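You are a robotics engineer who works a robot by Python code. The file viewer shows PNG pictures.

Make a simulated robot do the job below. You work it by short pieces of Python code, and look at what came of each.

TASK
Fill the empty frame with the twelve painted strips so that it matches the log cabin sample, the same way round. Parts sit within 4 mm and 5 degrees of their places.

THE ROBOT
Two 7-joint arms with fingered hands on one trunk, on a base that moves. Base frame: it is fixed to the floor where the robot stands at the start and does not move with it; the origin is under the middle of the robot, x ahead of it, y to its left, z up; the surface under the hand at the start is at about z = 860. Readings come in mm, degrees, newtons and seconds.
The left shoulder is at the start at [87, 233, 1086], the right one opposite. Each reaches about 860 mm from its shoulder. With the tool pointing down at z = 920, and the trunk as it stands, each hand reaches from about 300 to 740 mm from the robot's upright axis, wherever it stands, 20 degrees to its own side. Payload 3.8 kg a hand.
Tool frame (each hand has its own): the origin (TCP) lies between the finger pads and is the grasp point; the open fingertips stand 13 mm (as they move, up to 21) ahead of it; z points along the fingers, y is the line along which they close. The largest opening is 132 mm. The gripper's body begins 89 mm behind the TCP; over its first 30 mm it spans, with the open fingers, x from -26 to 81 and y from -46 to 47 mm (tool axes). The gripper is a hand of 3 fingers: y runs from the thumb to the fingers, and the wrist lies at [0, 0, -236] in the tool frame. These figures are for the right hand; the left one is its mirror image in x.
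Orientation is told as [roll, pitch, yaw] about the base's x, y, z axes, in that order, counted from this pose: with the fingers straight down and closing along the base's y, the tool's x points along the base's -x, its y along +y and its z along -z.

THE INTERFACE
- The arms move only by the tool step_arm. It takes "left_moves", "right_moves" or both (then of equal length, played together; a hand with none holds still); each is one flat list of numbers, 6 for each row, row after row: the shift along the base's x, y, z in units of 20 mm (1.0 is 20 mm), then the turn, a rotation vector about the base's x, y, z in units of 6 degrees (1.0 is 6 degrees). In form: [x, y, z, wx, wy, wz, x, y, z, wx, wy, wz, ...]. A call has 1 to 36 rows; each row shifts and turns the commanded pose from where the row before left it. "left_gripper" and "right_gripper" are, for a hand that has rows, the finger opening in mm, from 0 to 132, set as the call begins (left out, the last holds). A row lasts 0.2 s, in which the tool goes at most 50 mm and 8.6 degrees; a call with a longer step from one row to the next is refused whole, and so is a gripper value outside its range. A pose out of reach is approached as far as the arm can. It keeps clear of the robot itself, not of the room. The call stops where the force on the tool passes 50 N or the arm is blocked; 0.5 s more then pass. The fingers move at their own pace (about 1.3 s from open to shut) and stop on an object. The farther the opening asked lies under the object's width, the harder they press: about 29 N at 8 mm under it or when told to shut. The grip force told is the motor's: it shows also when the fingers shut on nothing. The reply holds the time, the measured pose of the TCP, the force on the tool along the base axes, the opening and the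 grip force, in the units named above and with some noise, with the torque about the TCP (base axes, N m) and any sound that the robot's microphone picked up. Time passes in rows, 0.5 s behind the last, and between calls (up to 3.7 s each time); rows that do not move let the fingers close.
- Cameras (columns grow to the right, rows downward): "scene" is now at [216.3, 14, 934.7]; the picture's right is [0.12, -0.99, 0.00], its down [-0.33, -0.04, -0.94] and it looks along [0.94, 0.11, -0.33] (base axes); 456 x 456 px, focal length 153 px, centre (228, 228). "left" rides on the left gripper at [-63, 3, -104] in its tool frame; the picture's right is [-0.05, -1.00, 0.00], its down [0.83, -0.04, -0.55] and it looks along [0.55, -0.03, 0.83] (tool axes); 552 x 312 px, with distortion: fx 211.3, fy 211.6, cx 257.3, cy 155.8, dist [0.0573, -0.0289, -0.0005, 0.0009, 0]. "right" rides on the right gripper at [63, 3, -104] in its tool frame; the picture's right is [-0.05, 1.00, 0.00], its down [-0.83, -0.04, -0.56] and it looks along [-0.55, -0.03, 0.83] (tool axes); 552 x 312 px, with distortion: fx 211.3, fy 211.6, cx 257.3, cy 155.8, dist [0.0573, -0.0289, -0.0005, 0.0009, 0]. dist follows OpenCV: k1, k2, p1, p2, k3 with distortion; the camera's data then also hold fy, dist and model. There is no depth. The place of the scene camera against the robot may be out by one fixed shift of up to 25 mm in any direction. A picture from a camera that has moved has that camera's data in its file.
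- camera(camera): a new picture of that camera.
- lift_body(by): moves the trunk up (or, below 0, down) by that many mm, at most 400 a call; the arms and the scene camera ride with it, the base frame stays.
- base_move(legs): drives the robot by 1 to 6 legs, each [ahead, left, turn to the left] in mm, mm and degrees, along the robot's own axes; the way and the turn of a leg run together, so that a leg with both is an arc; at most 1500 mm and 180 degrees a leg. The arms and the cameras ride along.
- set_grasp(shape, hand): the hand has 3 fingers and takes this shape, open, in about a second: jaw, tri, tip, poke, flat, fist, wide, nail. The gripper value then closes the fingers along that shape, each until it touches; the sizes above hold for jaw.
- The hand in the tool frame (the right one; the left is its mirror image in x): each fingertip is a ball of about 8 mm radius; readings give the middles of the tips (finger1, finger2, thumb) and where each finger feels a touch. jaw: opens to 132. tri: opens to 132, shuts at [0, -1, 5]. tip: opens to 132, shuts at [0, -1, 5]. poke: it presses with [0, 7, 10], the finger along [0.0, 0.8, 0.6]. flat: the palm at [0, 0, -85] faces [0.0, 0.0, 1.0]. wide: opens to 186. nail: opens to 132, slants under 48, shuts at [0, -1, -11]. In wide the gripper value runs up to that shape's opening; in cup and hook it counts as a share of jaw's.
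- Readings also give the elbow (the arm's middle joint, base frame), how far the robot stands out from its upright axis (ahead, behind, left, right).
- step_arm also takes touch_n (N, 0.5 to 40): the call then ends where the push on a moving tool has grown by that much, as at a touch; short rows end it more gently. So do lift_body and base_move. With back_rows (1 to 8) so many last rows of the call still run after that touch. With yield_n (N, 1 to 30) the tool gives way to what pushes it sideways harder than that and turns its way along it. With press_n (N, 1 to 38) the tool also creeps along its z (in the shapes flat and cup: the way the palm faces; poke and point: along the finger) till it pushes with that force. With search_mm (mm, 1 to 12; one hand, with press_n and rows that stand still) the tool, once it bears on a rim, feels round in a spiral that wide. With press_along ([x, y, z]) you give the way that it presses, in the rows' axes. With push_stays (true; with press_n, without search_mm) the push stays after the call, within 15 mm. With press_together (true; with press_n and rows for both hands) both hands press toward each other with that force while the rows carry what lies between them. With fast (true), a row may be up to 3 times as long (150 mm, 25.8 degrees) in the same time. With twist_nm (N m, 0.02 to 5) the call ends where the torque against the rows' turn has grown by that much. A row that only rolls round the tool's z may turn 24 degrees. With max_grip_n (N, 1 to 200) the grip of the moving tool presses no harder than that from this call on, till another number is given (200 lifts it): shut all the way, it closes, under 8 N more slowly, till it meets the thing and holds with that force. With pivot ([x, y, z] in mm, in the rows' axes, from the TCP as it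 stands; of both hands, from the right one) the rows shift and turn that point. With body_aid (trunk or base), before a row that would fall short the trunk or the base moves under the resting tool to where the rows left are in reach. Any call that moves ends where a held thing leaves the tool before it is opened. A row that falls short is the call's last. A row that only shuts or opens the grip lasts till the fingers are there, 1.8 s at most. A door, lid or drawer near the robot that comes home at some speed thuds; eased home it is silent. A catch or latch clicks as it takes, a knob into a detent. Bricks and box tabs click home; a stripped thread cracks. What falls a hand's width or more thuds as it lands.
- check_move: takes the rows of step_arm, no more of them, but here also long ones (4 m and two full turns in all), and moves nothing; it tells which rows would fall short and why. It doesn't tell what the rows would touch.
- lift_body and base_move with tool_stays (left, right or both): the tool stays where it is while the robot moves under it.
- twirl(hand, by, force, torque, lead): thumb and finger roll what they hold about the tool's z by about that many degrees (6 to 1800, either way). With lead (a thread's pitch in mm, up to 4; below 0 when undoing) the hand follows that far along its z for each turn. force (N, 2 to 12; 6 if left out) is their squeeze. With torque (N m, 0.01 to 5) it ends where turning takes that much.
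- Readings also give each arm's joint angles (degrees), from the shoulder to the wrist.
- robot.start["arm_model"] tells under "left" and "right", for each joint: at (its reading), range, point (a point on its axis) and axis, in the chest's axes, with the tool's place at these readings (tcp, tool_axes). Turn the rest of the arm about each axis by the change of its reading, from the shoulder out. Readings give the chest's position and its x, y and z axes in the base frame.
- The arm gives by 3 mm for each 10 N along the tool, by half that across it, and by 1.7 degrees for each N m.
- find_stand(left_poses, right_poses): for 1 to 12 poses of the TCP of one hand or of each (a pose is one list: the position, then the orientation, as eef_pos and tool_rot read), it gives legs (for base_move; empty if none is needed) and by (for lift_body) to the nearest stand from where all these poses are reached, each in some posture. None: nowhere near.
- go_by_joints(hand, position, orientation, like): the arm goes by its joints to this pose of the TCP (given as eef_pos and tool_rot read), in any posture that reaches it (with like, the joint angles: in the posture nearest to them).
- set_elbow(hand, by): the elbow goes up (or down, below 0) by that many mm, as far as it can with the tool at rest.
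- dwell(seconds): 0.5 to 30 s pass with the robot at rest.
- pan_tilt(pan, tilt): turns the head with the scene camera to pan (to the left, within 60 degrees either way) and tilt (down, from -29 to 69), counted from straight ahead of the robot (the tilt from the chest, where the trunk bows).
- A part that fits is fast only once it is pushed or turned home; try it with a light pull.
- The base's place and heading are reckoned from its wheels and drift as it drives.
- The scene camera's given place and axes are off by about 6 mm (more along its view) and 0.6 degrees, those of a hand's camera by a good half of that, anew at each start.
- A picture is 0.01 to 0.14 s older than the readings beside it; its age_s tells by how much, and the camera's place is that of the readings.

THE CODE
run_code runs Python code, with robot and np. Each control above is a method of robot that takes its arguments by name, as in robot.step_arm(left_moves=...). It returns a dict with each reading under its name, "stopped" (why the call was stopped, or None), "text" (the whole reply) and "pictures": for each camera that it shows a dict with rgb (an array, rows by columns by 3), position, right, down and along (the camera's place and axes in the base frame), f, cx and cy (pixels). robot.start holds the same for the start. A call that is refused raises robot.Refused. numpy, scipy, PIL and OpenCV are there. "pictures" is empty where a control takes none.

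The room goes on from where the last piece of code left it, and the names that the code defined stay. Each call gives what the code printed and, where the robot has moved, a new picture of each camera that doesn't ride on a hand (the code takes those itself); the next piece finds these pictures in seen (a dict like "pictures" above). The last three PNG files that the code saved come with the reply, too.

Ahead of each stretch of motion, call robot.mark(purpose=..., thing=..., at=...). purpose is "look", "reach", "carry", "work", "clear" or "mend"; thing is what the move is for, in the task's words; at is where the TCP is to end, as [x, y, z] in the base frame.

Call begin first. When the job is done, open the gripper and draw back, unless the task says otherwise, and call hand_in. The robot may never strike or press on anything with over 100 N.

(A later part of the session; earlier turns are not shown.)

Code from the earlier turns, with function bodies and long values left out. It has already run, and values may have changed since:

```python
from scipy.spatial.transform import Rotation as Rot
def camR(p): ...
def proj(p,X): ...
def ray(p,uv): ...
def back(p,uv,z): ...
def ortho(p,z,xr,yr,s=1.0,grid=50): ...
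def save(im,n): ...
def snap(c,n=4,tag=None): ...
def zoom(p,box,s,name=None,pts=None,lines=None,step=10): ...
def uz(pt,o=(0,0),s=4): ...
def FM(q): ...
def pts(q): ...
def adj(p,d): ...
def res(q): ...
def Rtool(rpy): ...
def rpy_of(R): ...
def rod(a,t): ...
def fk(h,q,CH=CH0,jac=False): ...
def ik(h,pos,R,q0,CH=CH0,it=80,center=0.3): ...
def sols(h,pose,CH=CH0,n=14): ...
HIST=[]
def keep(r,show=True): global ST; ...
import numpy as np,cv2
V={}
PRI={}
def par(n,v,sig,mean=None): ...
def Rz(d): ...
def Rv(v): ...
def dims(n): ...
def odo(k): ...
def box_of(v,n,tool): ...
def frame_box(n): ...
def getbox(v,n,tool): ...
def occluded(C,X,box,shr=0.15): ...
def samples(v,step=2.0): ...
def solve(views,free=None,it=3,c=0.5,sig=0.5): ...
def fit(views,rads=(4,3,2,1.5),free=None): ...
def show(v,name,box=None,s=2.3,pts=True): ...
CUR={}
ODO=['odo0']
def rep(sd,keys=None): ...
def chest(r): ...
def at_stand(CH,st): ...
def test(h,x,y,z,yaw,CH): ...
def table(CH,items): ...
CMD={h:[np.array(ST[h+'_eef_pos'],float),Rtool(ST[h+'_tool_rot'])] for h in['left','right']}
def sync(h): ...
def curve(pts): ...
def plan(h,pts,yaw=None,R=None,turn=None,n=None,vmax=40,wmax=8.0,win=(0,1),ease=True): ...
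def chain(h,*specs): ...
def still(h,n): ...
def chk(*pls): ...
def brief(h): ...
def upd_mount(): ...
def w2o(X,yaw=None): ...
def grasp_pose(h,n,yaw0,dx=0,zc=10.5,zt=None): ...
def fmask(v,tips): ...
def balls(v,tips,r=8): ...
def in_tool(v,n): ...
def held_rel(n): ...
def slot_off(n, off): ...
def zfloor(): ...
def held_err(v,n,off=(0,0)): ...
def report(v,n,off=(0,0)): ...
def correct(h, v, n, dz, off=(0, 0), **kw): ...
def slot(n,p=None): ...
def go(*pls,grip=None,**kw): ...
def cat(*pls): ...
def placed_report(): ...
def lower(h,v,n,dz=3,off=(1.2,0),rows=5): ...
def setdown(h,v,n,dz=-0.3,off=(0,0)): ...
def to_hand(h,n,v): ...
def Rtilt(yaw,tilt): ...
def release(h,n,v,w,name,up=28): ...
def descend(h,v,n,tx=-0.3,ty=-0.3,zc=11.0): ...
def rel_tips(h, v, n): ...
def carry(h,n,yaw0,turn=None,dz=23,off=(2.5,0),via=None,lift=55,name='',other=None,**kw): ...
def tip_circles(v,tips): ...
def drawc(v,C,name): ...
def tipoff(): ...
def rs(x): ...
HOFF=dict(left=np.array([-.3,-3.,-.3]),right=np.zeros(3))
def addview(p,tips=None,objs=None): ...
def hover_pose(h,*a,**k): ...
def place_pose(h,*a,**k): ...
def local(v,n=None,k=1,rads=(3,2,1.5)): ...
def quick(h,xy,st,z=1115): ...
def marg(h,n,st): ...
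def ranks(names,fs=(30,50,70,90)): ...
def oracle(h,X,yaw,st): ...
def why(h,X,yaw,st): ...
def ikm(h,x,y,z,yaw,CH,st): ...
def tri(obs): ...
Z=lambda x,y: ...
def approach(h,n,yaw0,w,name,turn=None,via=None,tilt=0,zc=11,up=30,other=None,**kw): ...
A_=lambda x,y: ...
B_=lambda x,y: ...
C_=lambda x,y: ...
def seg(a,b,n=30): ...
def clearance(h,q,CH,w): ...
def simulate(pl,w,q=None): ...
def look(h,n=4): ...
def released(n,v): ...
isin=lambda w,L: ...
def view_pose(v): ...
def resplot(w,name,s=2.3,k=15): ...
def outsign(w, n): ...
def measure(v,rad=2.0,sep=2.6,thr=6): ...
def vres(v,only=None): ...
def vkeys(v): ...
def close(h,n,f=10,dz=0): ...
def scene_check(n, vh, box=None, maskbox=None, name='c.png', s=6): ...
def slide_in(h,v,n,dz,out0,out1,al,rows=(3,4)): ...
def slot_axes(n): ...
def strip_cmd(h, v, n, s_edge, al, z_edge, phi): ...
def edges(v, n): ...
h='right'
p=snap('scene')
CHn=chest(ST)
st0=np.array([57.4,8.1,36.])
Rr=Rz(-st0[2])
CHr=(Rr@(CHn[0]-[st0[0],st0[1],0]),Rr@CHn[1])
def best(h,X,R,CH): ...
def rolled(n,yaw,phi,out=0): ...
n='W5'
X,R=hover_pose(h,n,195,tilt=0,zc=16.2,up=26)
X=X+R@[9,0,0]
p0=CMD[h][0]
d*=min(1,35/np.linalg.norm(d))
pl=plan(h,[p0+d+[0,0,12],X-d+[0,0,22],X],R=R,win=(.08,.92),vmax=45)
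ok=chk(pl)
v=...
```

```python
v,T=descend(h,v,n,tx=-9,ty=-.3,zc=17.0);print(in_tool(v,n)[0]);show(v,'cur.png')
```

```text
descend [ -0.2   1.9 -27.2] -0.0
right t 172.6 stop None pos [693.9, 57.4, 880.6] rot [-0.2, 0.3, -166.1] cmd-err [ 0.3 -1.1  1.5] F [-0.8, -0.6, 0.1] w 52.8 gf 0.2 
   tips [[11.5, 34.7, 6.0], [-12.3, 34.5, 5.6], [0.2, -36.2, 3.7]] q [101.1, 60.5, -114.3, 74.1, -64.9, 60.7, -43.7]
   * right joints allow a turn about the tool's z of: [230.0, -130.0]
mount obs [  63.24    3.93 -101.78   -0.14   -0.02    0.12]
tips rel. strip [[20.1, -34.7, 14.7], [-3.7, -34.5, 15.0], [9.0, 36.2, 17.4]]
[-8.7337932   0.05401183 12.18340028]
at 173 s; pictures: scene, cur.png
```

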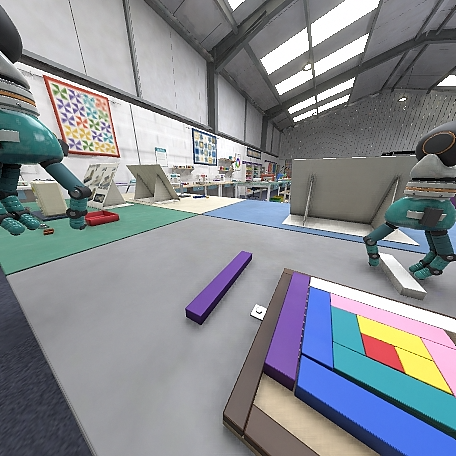

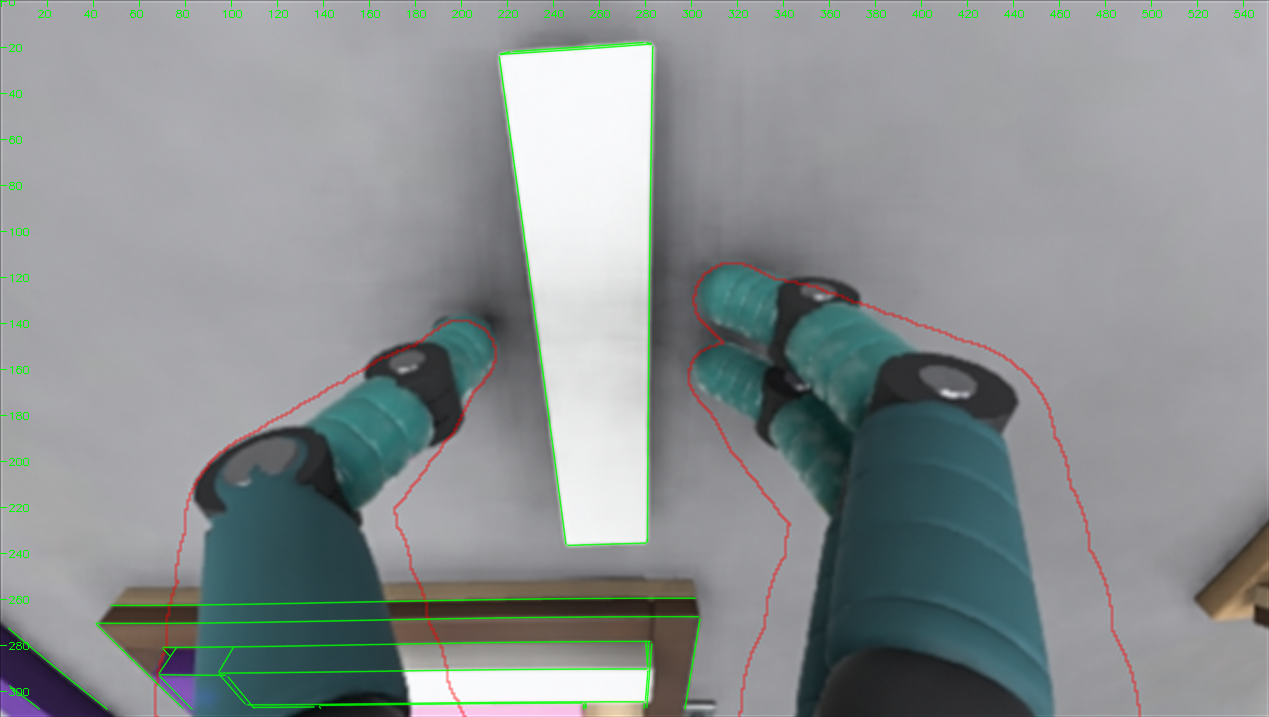

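```python
v=close(h,n,10);show(v,'cur.png')
p0=CMD[h][0];Xm=w2o([500,2,942.]);Rm=Rtool([0,0,192.8-V['odo1'][2]])
pl=plan(h,[p0+[-6,0,42],Xm+[60,15,2],Xm],R=Rm,vmax=36);chk(pl);simulate(pl,26)
```

```text
right t 174.2 stop None pos [693.9, 57.2, 880.5] rot [-0.2, 0.3, -166.2] cmd-err [ 0.3 -1.3  1.4] F [-0.5, 0.5, -0.7] w 27.0 gf 9.8 
   tips [[12.1, 20.0, 5.0], [-11.8, 20.6, 4.8], [0.0, -22.0, 4.3]] q [101.1, 60.5, -114.3, 74.2, -64.9, 60.7, -43.7]
   * right_touch: [[12.1, 13.9, 5.6], [-11.6, 13.8, 4.8], [-0.6, -14.7, 3.9]]
   * right joints allow a turn about the tool's z of: [230.0, -130.0]
mount obs [  63.25    3.82 -101.78   -0.15    0.03    0.05]
gripped [-8.58 -0.31 11.82] -0.16
9 rows: every row is in reach
min clearance {'fore': 177, 'wrist': 205, 'palm': 212, 'cam': 227, 'fing': 193} end q [ 120.   81. -122.  128.  -82.   60.   -5.] elbow [ 500. -266. 1325.]
at 174 s; pictures: scene, cur.png
```

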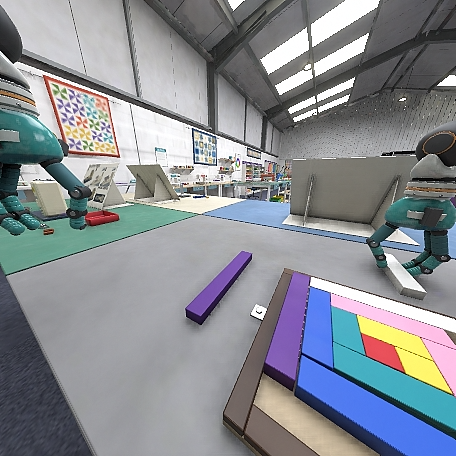

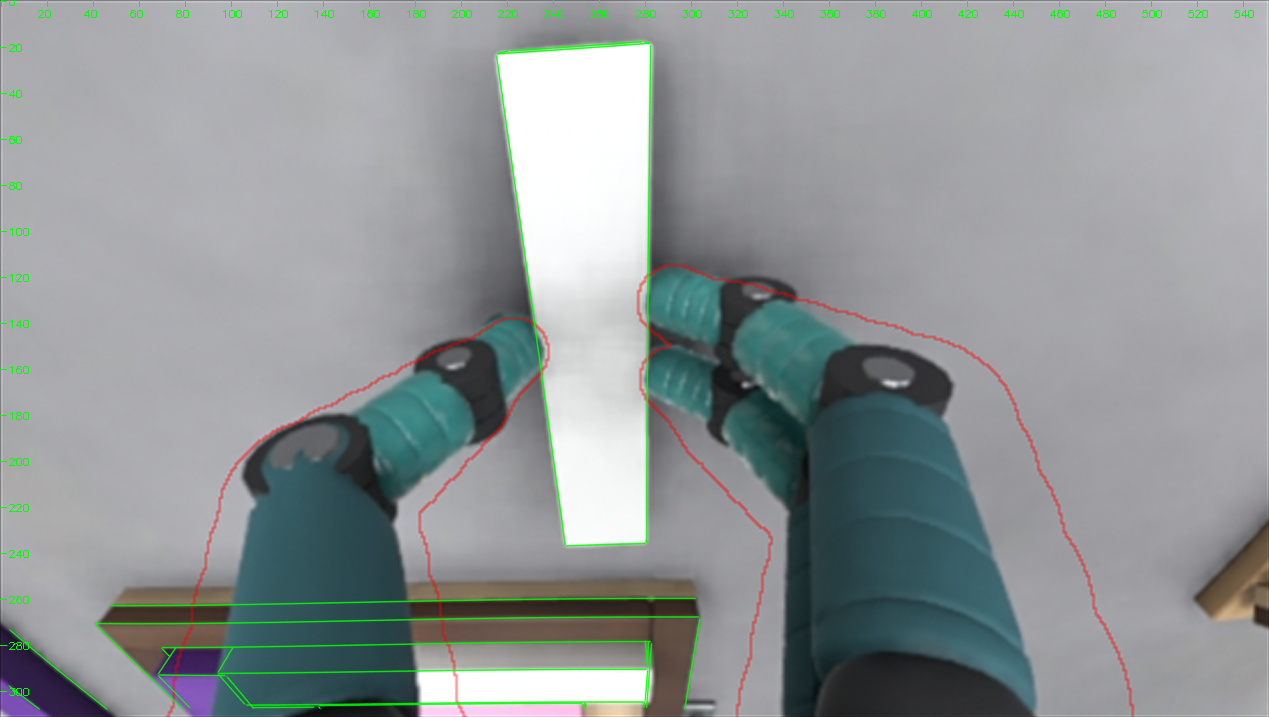

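```python
robot.mark(purpose='carry',thing='short white strip',at=Xm.round(1).tolist())
r=go(pl)
Xs,ys=w2o([-54.4,-17,0],12.8);dth=ys-36.;d=Rz(-(36+ys)/2)@(Xs-[57.4,8.1,0]);d/=np.sinc(np.radians(dth/2)/np.pi);leg=[round(d[0],1),round(d[1],1),round(dth,1)];print(Xs,ys,leg)
if not r['stopped'] and r['right_width']>20:
    r=keep(robot.base_move(legs=[leg],tool_stays='right'))
```

```text
right t 176.5 stop None pos [500.1, -7.6, 943.3] rot [-0.3, 0.0, -168.2] cmd-err [-0.1 -2.7  1.3] F [0.4, 0.2, -0.5] w 26.3 gf 10.0 
   tips [[12.1, 20.0, 5.0], [-11.8, 20.6, 4.8], [0.0, -22.0, 4.3]] q [118.2, 81.8, -120.4, 127.7, -81.7, 60.0, -6.0]
   * right_touch: [[12.4, 13.8, 4.7], [-12.4, 14.9, 4.9], [0.3, -15.4, 4.0]]
   * right joints allow a turn about the tool's z of: [180.0, -160.0]
[-54.43357957 -15.20930225   0.        ] 11.898873679763245 [np.float64(-112.5), np.float64(24.3), np.float64(-24.1)]
time: 180.5
left_eef_pos: [279.6, 383.7, 987.8]
left_tool_rot: [-0.2, -0.2, 27.9]
left_ft_force: [-0.5, -0.2, -0.5]
left_torque: [0.0, -0.02, -0.01]
left_width: 57.3
left_grasp_force: 0.1
left_shape: jaw
left_fingertips: [[-12.2, 36.0, 5.2], [12.1, 36.8, 5.2], [-0.7, -37.7, 4.0]]
left_joint angles: [82.7, 84.6, -69.1, 112.6, -81.4, 85.5, -27.9]
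left_elbow: [17.4, 526.1, 1242.9]
right_eef_pos: [501.7, 1.2, 943.2]
right_tool_rot: [-0.2, 0.1, -167.4]
right_ft_force: [0.4, 0.7, -0.2]
right_torque: [0.0, 0.03, -0.02]
right_width: 26.2
right_grasp_force: 9.7
right_shape: jaw
right_fingertips: [[12.1, 20.0, 5.0], [-11.8, 20.6, 4.8], [0.0, -22.0, 4.3]]
right_touch: [[12.3, 13.2, 5.3], [-12.1, 13.9, 4.9], [0.1, -15.6, 4.2]]
right_joint angles: [109.7, 39.5, -105.9, 73.4, -65.2, 68.9, -41.4]
right_elbow: [341.5, -234.0, 1274.1]
trunk travel left (down, up): [-475.0, 6.0]
robot x, y, heading: [-58.1, -12.7, 12.7]
stands out: [634.0, 280.0, 588.0, 377.0]
chest position: [-68.1, -19.1, 1178.4]
chest axes: [[0.9643, 0.2171, -0.1517], [-0.2197, 0.9756, -0.0002], [0.148, 0.0335, 0.9884]]
head pan, tilt: [6.6, 19.4]
at 181 s; pictures: scene
```

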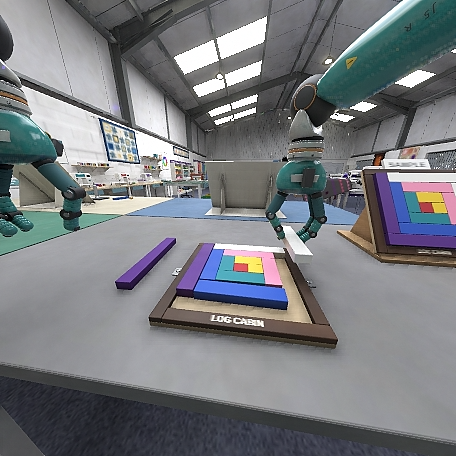

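```python
par('odo2',V['odo1'].copy(),[15,15,2]);ODO.append('odo2');sync('right');sync('left')
v=look(h);show(v,'a.png')
keys={v['pert'],'odo2'}
fit([v],(12,8,6,4,3,2,1.5),free=lambda k:k in keys);print(V['odo2'],V[v['pert']]);show(v,'b.png')
```

```text
mount obs [  61.73    3.46 -102.41    0.03   -0.03    0.11]
[ 0.01390435 -1.58379717  0.05577991] [ 0.00749329 -0.03219231  0.18705317  0.08813298  0.05409378 -0.00178375]
at 181 s; pictures: a.png, b.png
```

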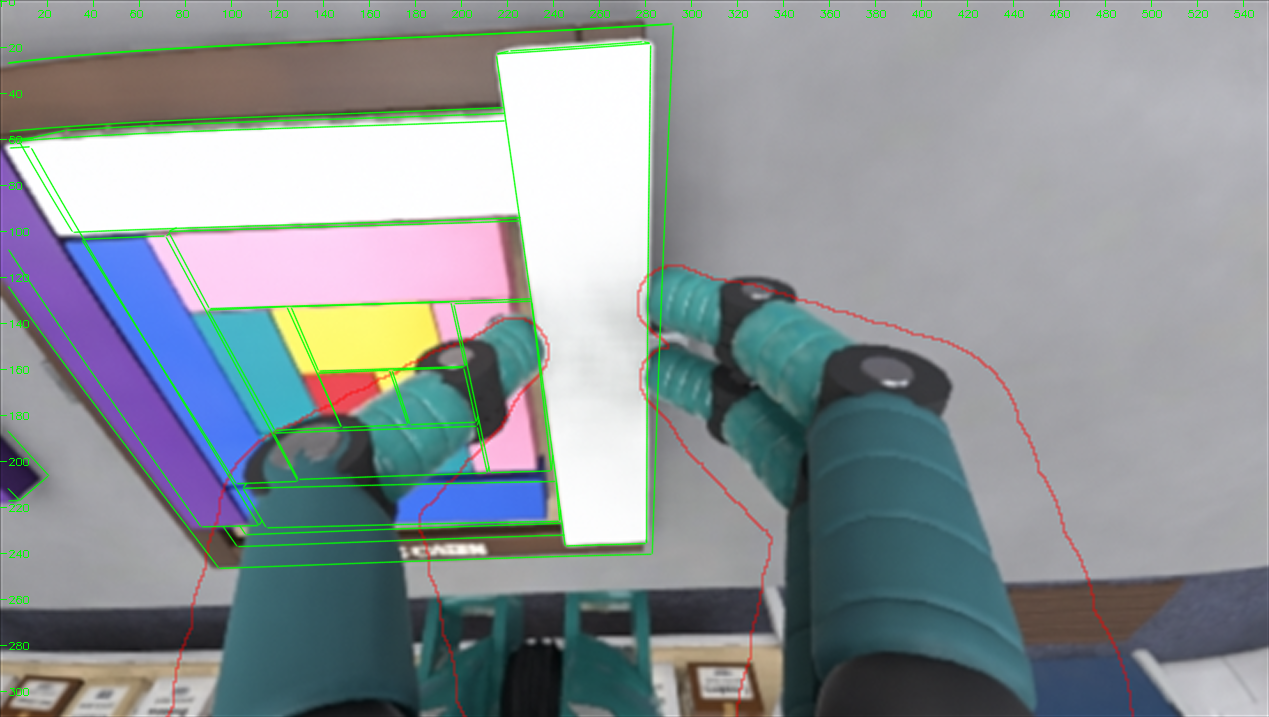

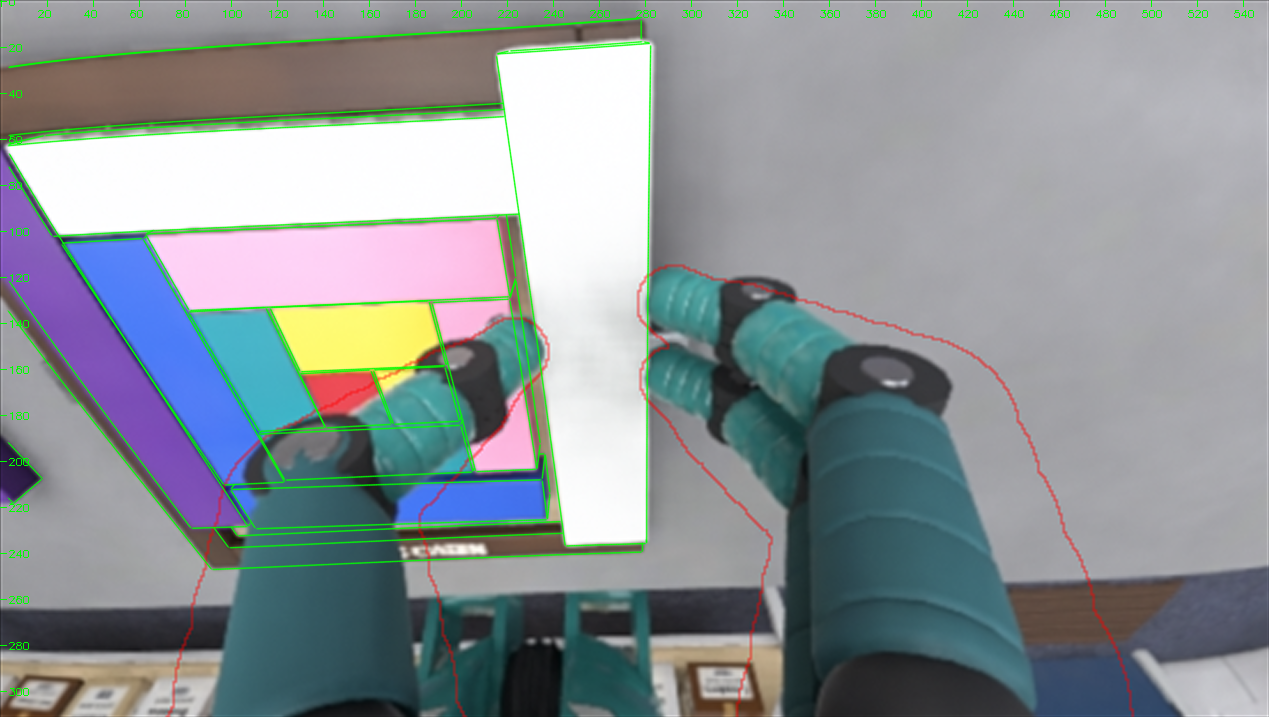

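```python
local(v,n);report(v,n);placed_report()
X,R=correct(h,v,n,22,(7,-4));p0=CMD[h][0];print(X-p0,rpy_of(R))
pl=plan(h,[X+[8,2,16],X],R=R,vmax=24)
if chk(pl):
    robot.mark(purpose='carry',thing='short white strip',at=(X-[0,0,15]).round(1).tolist())
    go(pl);v=look(h);local(v,n,rads=(4,3,2,1.5));report(v,n);edges(v,n);placed_report();show(v,'cur.png')
```

```text
W5 err (a,b,z) [ 45.44 -16.95  53.85] yaw -0.17 tilt [ 0.28 -0.02] in hand [-8.58 -0.1  11.72  0.04  0.36  0.06]
Y1 [0.06 0.18] 0.03 | Y2 [-0.28 -0.6 ] -0.31 | T2 [-0.17 -0.52] 0.7 | T3 [-1.15  0.25] -0.3 | P3 [-1.45 -0.16] -0.41 | P4 [-1.05 -0.99] -0.23 | B4 [-1.14 -0.12] -0.05 | B5 [-6.04 -1.25] -1.18 | W6 [-0.88  1.29] -0.29 | U6 [-2.29 -0.31] -0.99 | 
[-50.42343963  -1.18582052 -31.85150018] [  -0.2           0.1        -167.23450225]
4 rows: every row is in reach
right t 181.7 stop None pos [449.1, -0.2, 911.0] rot [-0.2, 0.2, -167.5] cmd-err [-2.2 -0.2 -0.3] F [0.5, -0.4, 0.8] w 26.5 gf 9.6 
   tips [[12.1, 20.0, 5.0], [-11.8, 20.6, 4.8], [0.0, -22.0, 4.3]] q [109.8, 41.9, -108.2, 87.6, -70.1, 62.2, -30.3]
   * right_touch: [[12.3, 14.7, 5.4], [-12.6, 13.9, 5.3], [-0.6, -15.9, 3.8]]
   * right joints allow a turn about the tool's z of: [230.0, -140.0]
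mount obs [  62.27    3.63 -103.8    -0.04    0.06    0.08]
W5 err (a,b,z) [-5.07 -5.58 22.  ] yaw -0.11 tilt [ 0.51 -0.06] in hand [-8.59 -0.34 11.63  0.01  0.58 -0.02]
inner [[80.89, -79.43, 21.32], [81.17, 69.5, 22.66]] outer [[109.91, -79.49, 21.35], [110.2, 69.45, 22.69]] rim 105.74
Y1 [ 0.06 -0.44] -0.04 | Y2 [-0.28 -0.76] -0.33 | T2 [-0.17 -0.52] 0.7 | T3 [-0.99  0.25] -0.39 | P3 [-1.39 -0.16] -0.36 | P4 [-1.04 -0.24] -0.34 | B4 [-1.78 -0.12] -0.08 | B5 [-5.88 -0.79] -1.26 | W6 [-0.88  1.29] -0.29 | U6 [-2.21 -0.15] -1.1 |
at 182 s; pictures: scene, cur.png
```

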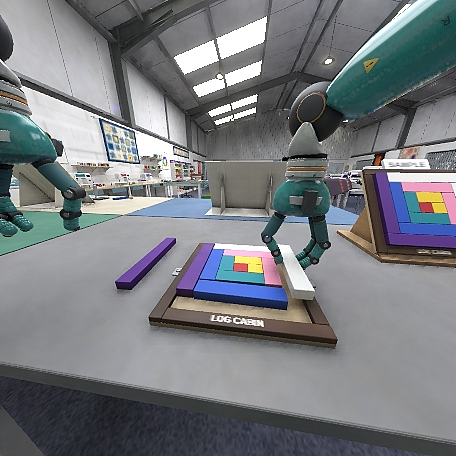

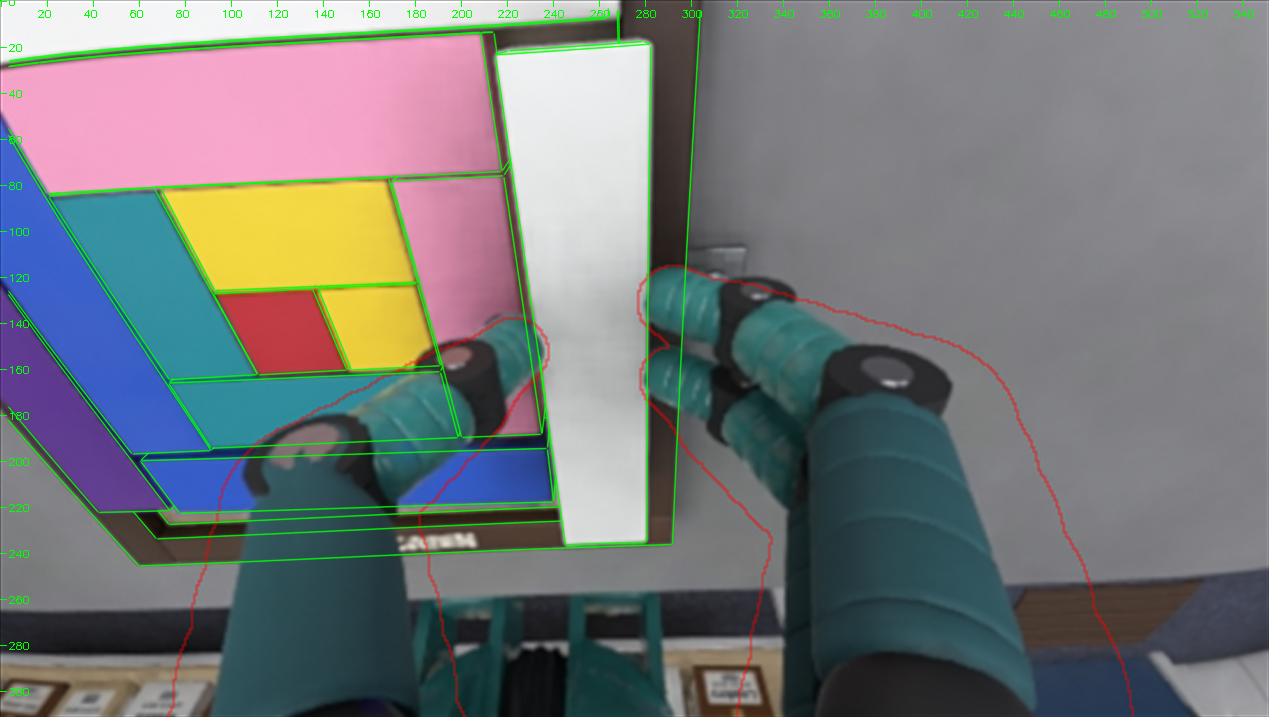

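```python
X0,R0=strip_cmd(h,v,n,5.0,-3.8,12.4,0);X1,R1=strip_cmd(h,v,n,-1.4,-1.5,12.4,0)
go(chain(h,dict(pts=[X0],R=R0,n=3,ease=False),dict(pts=[X1],R=R1,n=4,ease=False)),touch_n=3.5)
v=look(h);k=CUR[n][1];PRI[k][0][:]=V[k];PRI[k][1][:]=[.3,.15,.2,.15,.3,.12]
local(v,n);report(v,n);edges(v,n);placed_report();show(v,'cur.png')
```

```text
right t 183.4 stop None pos [450.5, 7.7, 900.2] rot [-0.1, -0.4, -167.0] cmd-err [-2.8  0.1 -1.5] F [-0.4, -0.5, 0.0] w 26.5 gf 10.1 
   tips [[12.1, 20.0, 5.0], [-11.8, 20.6, 4.8], [0.0, -22.0, 4.3]] q [108.5, 40.0, -107.9, 85.0, -69.9, 62.4, -31.5]
   * right_touch: [[12.3, 14.3, 4.7], [-11.8, 14.3, 5.9], [-0.6, -16.0, 3.4]]
   * right joints allow a turn about the tool's z of: [230.0, -140.0]
mount obs [ -60.82  -19.26 -103.52   -0.37   93.29 -138.66]
W5 err (a,b,z) [-1.75  0.54 12.27] yaw 0.39 tilt [-0.06 -0.16] in hand [-8.59 -0.32 11.64  0.01  0.53  0.03]
inner [[75.44, -76.34, 12.3], [74.42, 72.61, 12.15]] outer [[104.46, -76.14, 12.39], [103.44, 72.81, 12.23]] rim 105.74
Y1 [ 0.06 -0.44] -0.04 | Y2 [-0.28 -0.76] -0.33 | T2 [-0.17 -0.52] 0.7 | T3 [-0.99  0.25] -0.39 | P3 [-1.34 -0.16] -0.38 | P4 [-1.04 -0.24] -0.34 | B4 [-2.04 -0.12] -0.06 | B5 [-6.07 -0.41] -1.27 | W6 [-1.23  1.29] -0.73 | U6 [-2.25 -0.02] -1.3 |
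at 183 s; pictures: scene, cur.png
```

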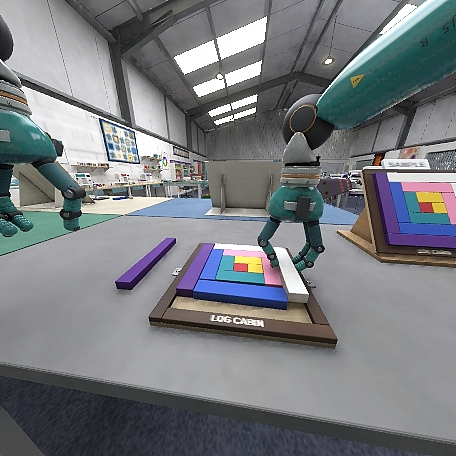

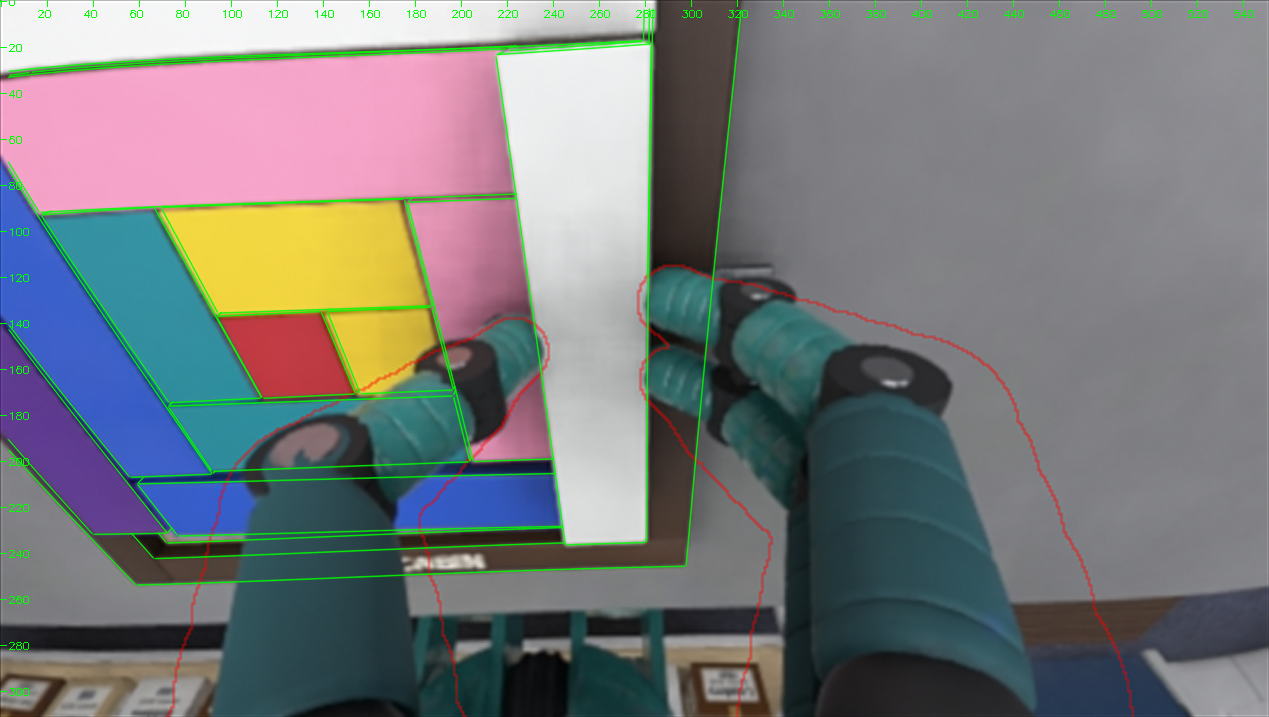

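```python
R0=np.diag([-1.,1,-1])
import types,dis
used={}
def names(co):
    s={i.argval for i in dis.get_instructions(co) if i.opname in('LOAD_GLOBAL',)}
    for c_ in co.co_consts:
        if isinstance(c_,types.CodeType): s|=names(c_)
    return s
G=globals()
for nm_,f_ in list(G.items()):
    if isinstance(f_,types.FunctionType) and f_.__globals__ is G:
        for x_ in names(f_.__code__):
            if x_ in G and not isinstance(G[x_],(types.FunctionType,types.ModuleType,type)): used.setdefault(x_,[]).append(nm_)
print({k_:v_[:3] for k_,v_ in used.items()})
print(rpy_of(CMD[h][1]),ST['right_tool_rot'])
v=look(h,8);local(v,n);report(v,n);edges(v,n)
X1,R1=strip_cmd(h,v,n,-1.3,-1.5,4.5,12.5);print(X1-CMD[h][0],rpy_of(R1))
show(v,'a.png',box=(180,0,340,100),s=6)
```

```text
{'LOG': ['snap'], 'robot': ['snap', 'chk', 'go'], 'P': ['res'], 'R0': ['Rtool', 'rpy_of'], 'ARM': ['fk', 'ik', 'sols'], 'rng': ['sols'], 'HIST': ['keep'], 'PRI': ['par', 'solve', 'addview'], 'V': ['par', 'dims', 'odo'], 'NU': ['dims', 'held_err', 'placed_report'], 'ODC': ['odo'], 'GRIPR': ['box_of', 'to_hand', 'held_rel'], 'EDG': ['samples'], 'RAYS': ['fmask'], 'HOFF': ['addview', 'place_pose', 'hover_pose'], 'SLOT': ['slot', 'slot_off', 'placed_report'], 'QL': ['test'], 'QR': ['test'], 'ST': ['sync', 'brief', 'look'], 'CMD': ['sync', 'plan', 'chain'], 'VIEWS': ['upd_mount', 'to_hand', 'close'], 'MOUNT': ['upd_mount', 'f', '_look'], 'ODO': ['w2o', 'correct', 'descend'], 'ZT': ['grasp_pose'], 'CUR': ['grasp_pose', 'to_hand', 'held_rel'], 'TR': ['tipoff'], 'vl': ['tipoff', 'rs'], 'obs': ['rs'], 'tmpl': ['rs'], 'tipsL': ['rs'], 'm0': ['rs'], 'SH': ['quick'], 'nrm': ['ranks'], 'lat': ['ranks'], 'EAS': ['clearance']}
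[  -0.25887731   -0.41308234 -167.12565404] [-0.1, -0.4, -167.0]
mount obs [  62.75    4.93 -104.05    0.06   -0.02   -0.01]
W5 err (a,b,z) [-1.83  0.54 12.26] yaw 0.39 tilt [-0.05 -0.16] in hand [-8.59 -0.32 11.64  0.01  0.53  0.03]
inner [[75.44, -76.41, 12.29], [74.42, 72.54, 12.16]] outer [[104.46, -76.21, 12.37], [103.44, 72.74, 12.24]] rim 105.74
[ 1.19859362 -3.87448847 -5.18432348] [ -12.92299093   -0.41483222 -167.43219486]
at 183 s; pictures: a.png
```

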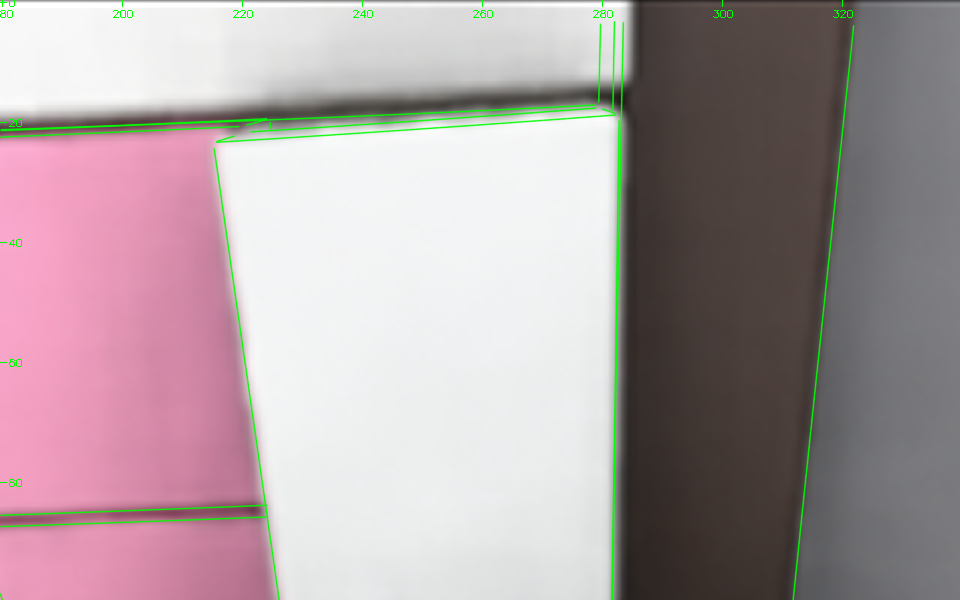

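```python
X1,R1=strip_cmd(h,v,n,-1.5,-1.4,4.3,12.5)
pl=plan(h,[X1],R=R1,n=7,ease=False)
if chk(pl):
    go(pl,touch_n=3.5);v=look(h);k=CUR[n][1];PRI[k][0][:]=V[k];PRI[k][1][:]=[.2,.08,.15,.1,.2,.06]
    local(v,n,rads=(3,2,1.5));report(v,n);edges(v,n);placed_report();show(v,'cur.png')
    p=snap('scene');zoom(p,(250,220,350,330),8,'z.png')
```

```text
7 rows: every row is in reach
right t 185.3 stop None pos [452.3, 3.7, 895.8] rot [-12.7, -0.5, -167.3] cmd-err [-2.3 -0.3 -0.5] F [0.4, -0.2, -0.8] w 26.5 gf 9.5 
   tips [[12.1, 20.0, 5.0], [-11.8, 20.6, 4.8], [0.0, -22.0, 4.3]] q [102.5, 47.9, -103.2, 88.2, -67.2, 54.6, -38.4]
   * right_touch: [[11.9, 14.2, 4.7], [-12.5, 13.9, 4.9], [-0.2, -16.1, 4.6]]
   * right joints allow a turn about the tool's z of: [240.0, -130.0]
mount obs [  63.95    4.12 -103.19   -0.12   -0.03   -0.  ]
W5 err (a,b,z) [-0.17 -0.45  7.49] yaw 0.01 tilt [-0.31 12.4 ] in hand [-8.28 -0.34 11.58  0.01  0.39  0.  ]
inner [[74.37, -74.67, 11.24], [74.36, 74.27, 10.43]] outer [[102.7, -74.7, 4.96], [102.69, 74.24, 4.15]] rim 105.74
Y1 [ 0.06 -0.44] -0.04 | Y2 [-0.28 -0.76] -0.33 | T2 [-0.17 -0.52] 0.7 | T3 [-1.11  0.25] -0.3 | P3 [-1.47 -0.16] -0.38 | P4 [-1.04 -0.24] -0.34 | B4 [-2.12 -0.12] 0.01 | B5 [-6.14  0.09] -1.07 | W6 [-1.4   1.27] -0.44 | U6 [-2.35  0.01] -1.3 |
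at 185 s; pictures: scene, cur.png, z.png
```

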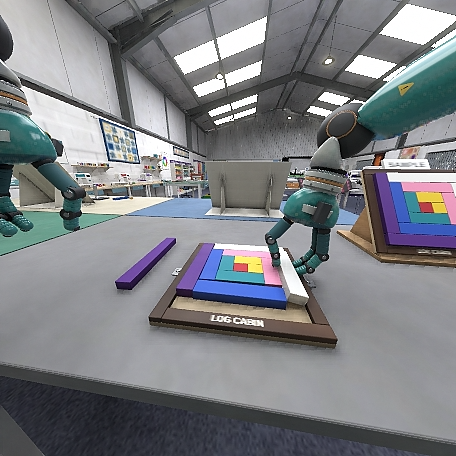

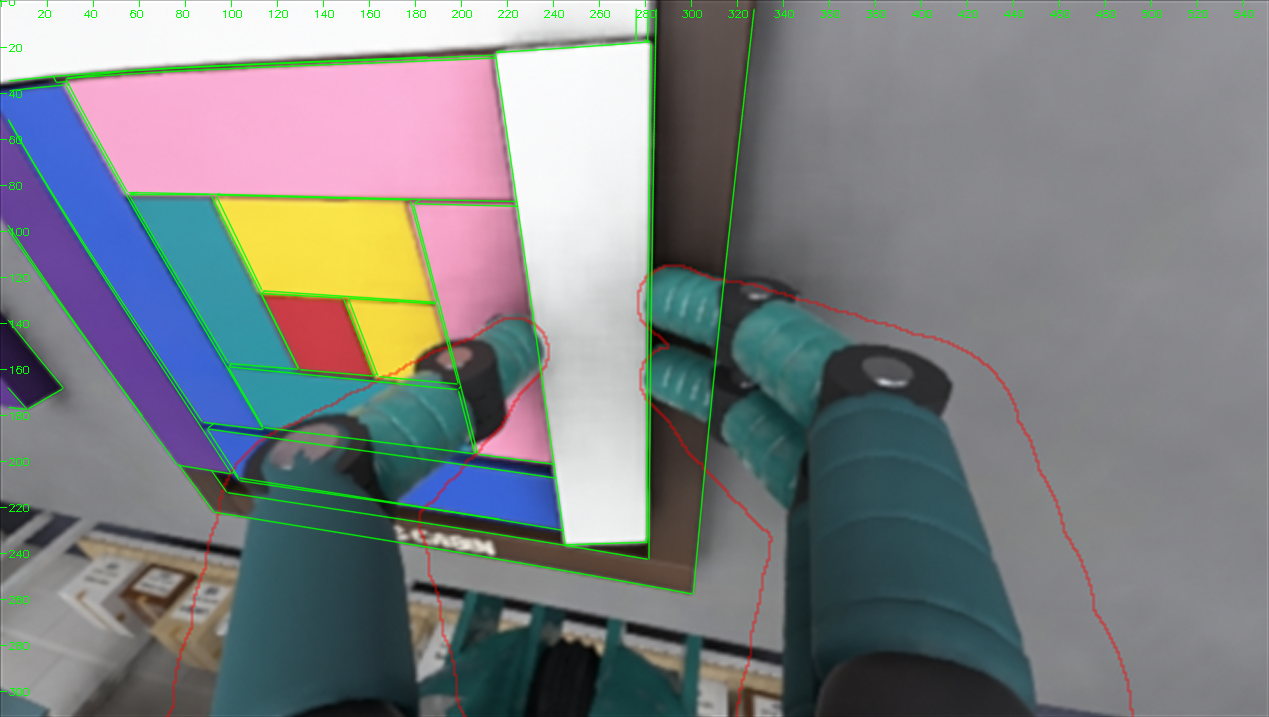

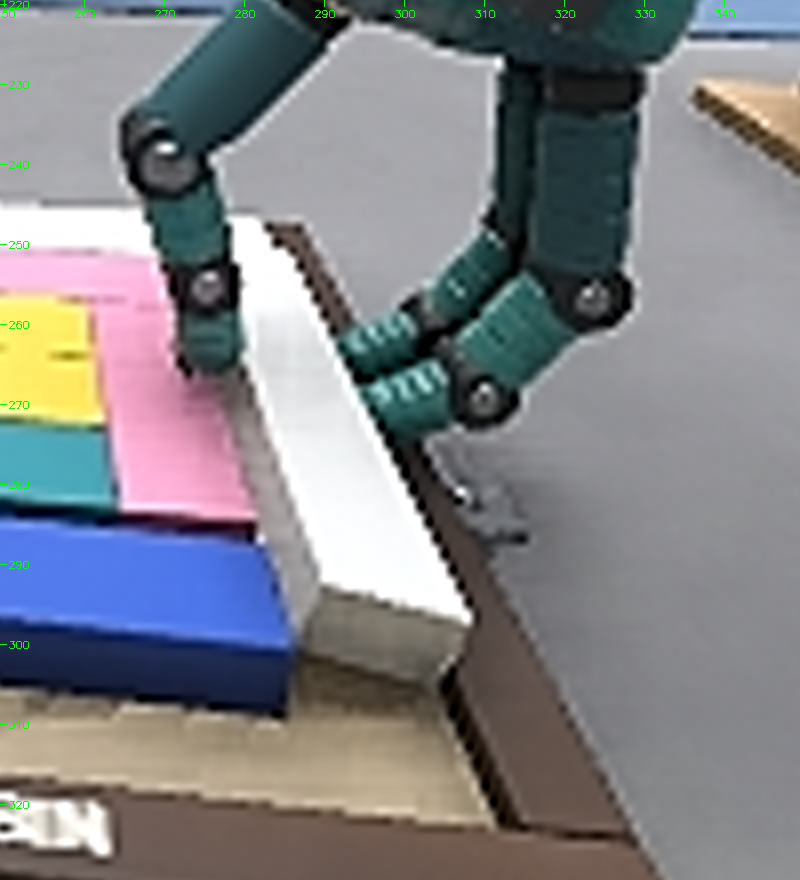

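```python
v=release(h,n,v,36,'short white strip',up=24)
show(v,'cur.png');p=snap('scene');zoom(p,(140,220,350,360),5,'z.png')
```

```text
right t 187.4 stop None pos [454.0, 5.7, 919.4] rot [-12.7, -0.5, -167.4] cmd-err [-0.6  1.7 -0.9] F [0.1, -0.9, -0.2] w 36.8 gf 0.0 
   tips [[11.9, 25.8, 5.0], [-12.2, 25.1, 4.8], [-0.5, -27.5, 4.5]] q [104.4, 49.0, -102.0, 88.6, -66.0, 57.0, -38.4]
   * right joints allow a turn about the tool's z of: [240.0, -130.0]
mount obs [  63.53    4.84 -104.58   -0.04    0.08   -0.17]
Y1 [ 0.06 -0.44] -0.04 | Y2 [-0.28 -0.76] -0.33 | T2 [-0.17 -0.52] 0.7 | T3 [-1.08  0.25] -0.25 | P3 [-1.38  0.2 ] -0.22 | P4 [-1.04  0.09] -0.27 | B4 [-2.11 -0.12] 0.0 | B5 [-6.03  0.09] -0.88 | W5 [-0.94 -1.78] -0.17 | W6 [-1.33  1.26] -0.5 | U6 [-2.31  0.31] -0.91 |
at 187 s; pictures: scene, cur.png, z.png
```

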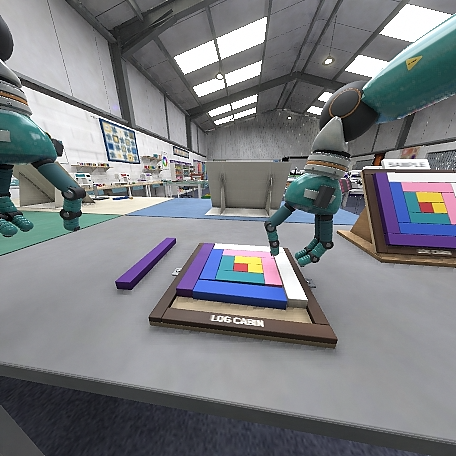

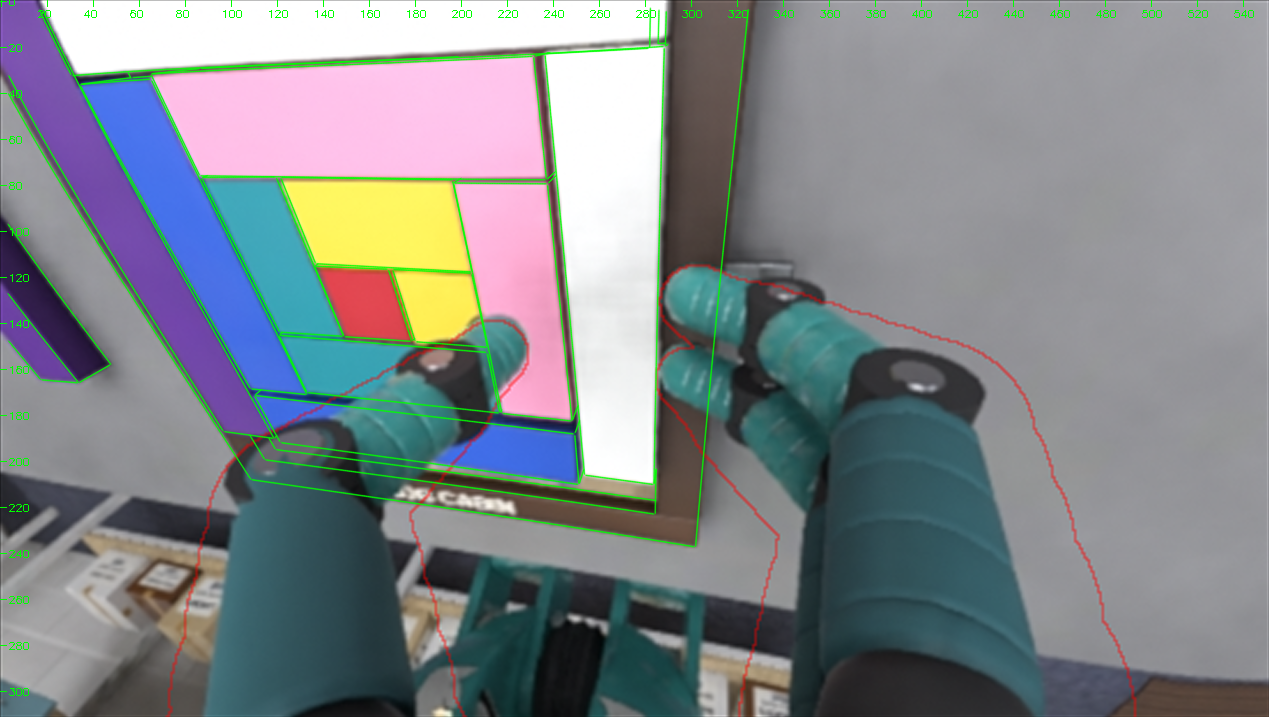

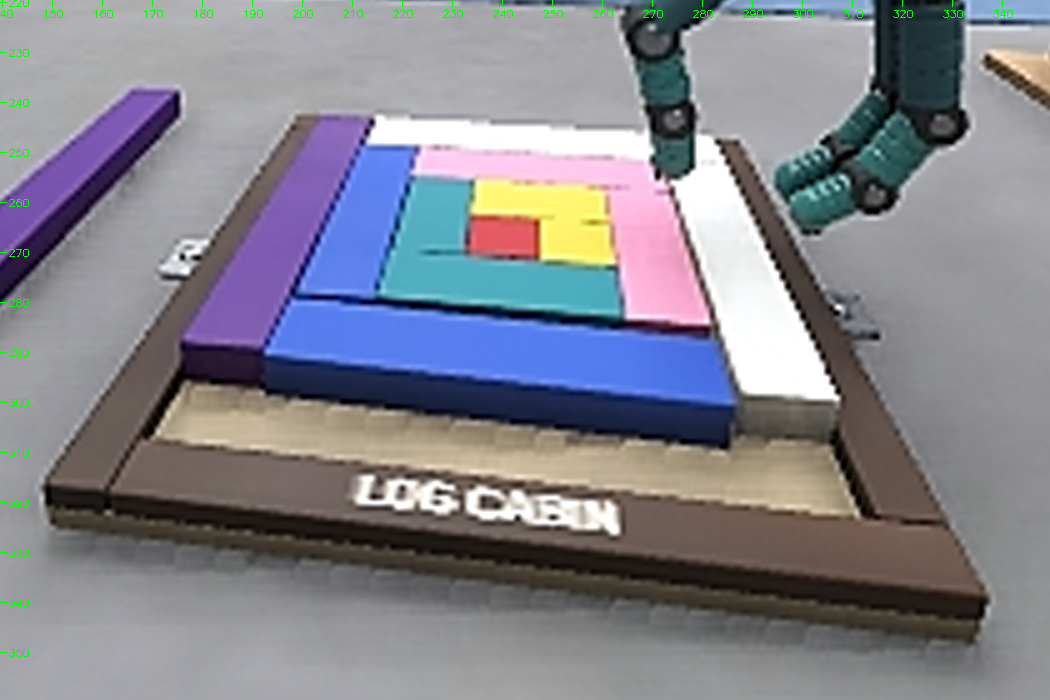

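```python
n='U7';h='left'
Xr=w2o(np.r_[V['frame'][:2],0]+Rz(V['frame'][2])@[45,-101.7,0]+[0,0,965]);Rr_=Rtool([0,0,V['frame'][2]+180-V['odo2'][2]])
X,R=hover_pose(h,n,15,tilt=0,zc=16.5,up=28);print(X,rpy_of(R),HOFF,V[CUR[n][1]],CMD[h][0])
p0=CMD[h][0];d=X-p0;d[2]=0;d*=30/np.linalg.norm(d)
pl=plan(h,[X-d+[0,0,30],X],R=R,win=(.05,.9),vmax=36)
pr=plan('right',[CMD['right'][0]+[8,-2,25],Xr],R=Rr_,n=len(pl['rows']))
ok=chk(pl,pr);simulate(pr,36)
if ok:
    robot.mark(purpose='reach',thing='long purple strip',at=(X-[0,0,28]).round(1).tolist())
    go(pl,pr,grip={h:54});v=look(h)
    PRI[CUR[n][1]][0][:]=V[CUR[n][1]];PRI[CUR[n][1]][1][:]=[5,5,2]
    show(v,'a.png')
    local(v,n,rads=(7,5,3,2,1.5));rel_tips(h,v,n);print(V[CUR[n][1]],V[v['pert']],PRI[v['pert']]);show(v,'cur.png')
```

```text
[414.56781281 318.87776613 908.94324884] [ 0.          0.         14.82506537] {'left': array([-0.3, -3. , -0.3]), 'right': array([0., 0., 0.])} [414.48016162 313.8820933   14.88084529] [279.6 383.7 987.8]
7 rows: every row is in reach
min clearance {'fore': 280, 'wrist': 259, 'palm': 246, 'cam': 236, 'fing': 219} end q [ 111.   41. -104.   76.  -65.   71.  -40.] elbow [ 337. -239. 1285.]
left t 189.3 stop None pos [415.7, 317.0, 910.4] rot [-0.1, 0.1, 14.8] cmd-err [ 1.1 -1.9  1.5] F [-0.5, -0.6, -0.5] w 54.0 gf 0.0 
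   tips [[-11.9, 35.0, 4.8], [11.3, 35.4, 5.2], [0.2, -36.2, 3.8]] q [83.8, 55.2, -73.2, 82.6, -90.3, 83.9, -43.1]
   * left joints allow a turn about the tool's z of: [120.0, -210.0]
   * right joints allow a turn about the tool's z of: [230.0, -130.0]
right t 189.3 stop None pos [488.3, 6.0, 964.6] rot [-0.2, 0.1, -167.4] cmd-err [-1.4  2.  -0.4] F [0.8, 0.7, -0.1] w 36.8 gf 0.0 
   tips [[11.9, 25.8, 5.0], [-12.2, 25.1, 4.8], [-0.5, -27.5, 4.5]] q [112.2, 41.1, -104.8, 76.8, -65.0, 70.7, -39.0]
   * left joints allow a turn about the tool's z of: [120.0, -210.0]
   * right joints allow a turn about the tool's z of: [230.0, -130.0]
mount obs [ -63.64    3.75 -104.52    0.19    0.05   -0.09]
tips rel. strip [[11.4, 36.8, 44.9], [-11.8, 37.2, 44.4], [-0.6, -34.4, 46.0]]
[414.5106817  313.30911447  14.87480303] [-1.48735624 -1.3609907  -1.08012048 -0.02922171  0.07194798  0.06061278] (array([-0.3, -3. , -0.3,  0. ,  0. ,  0. ]), array([2.  , 2.  , 1.  , 0.15, 0.15, 0.15]))
at 189 s; pictures: scene, a.png, cur.png
```

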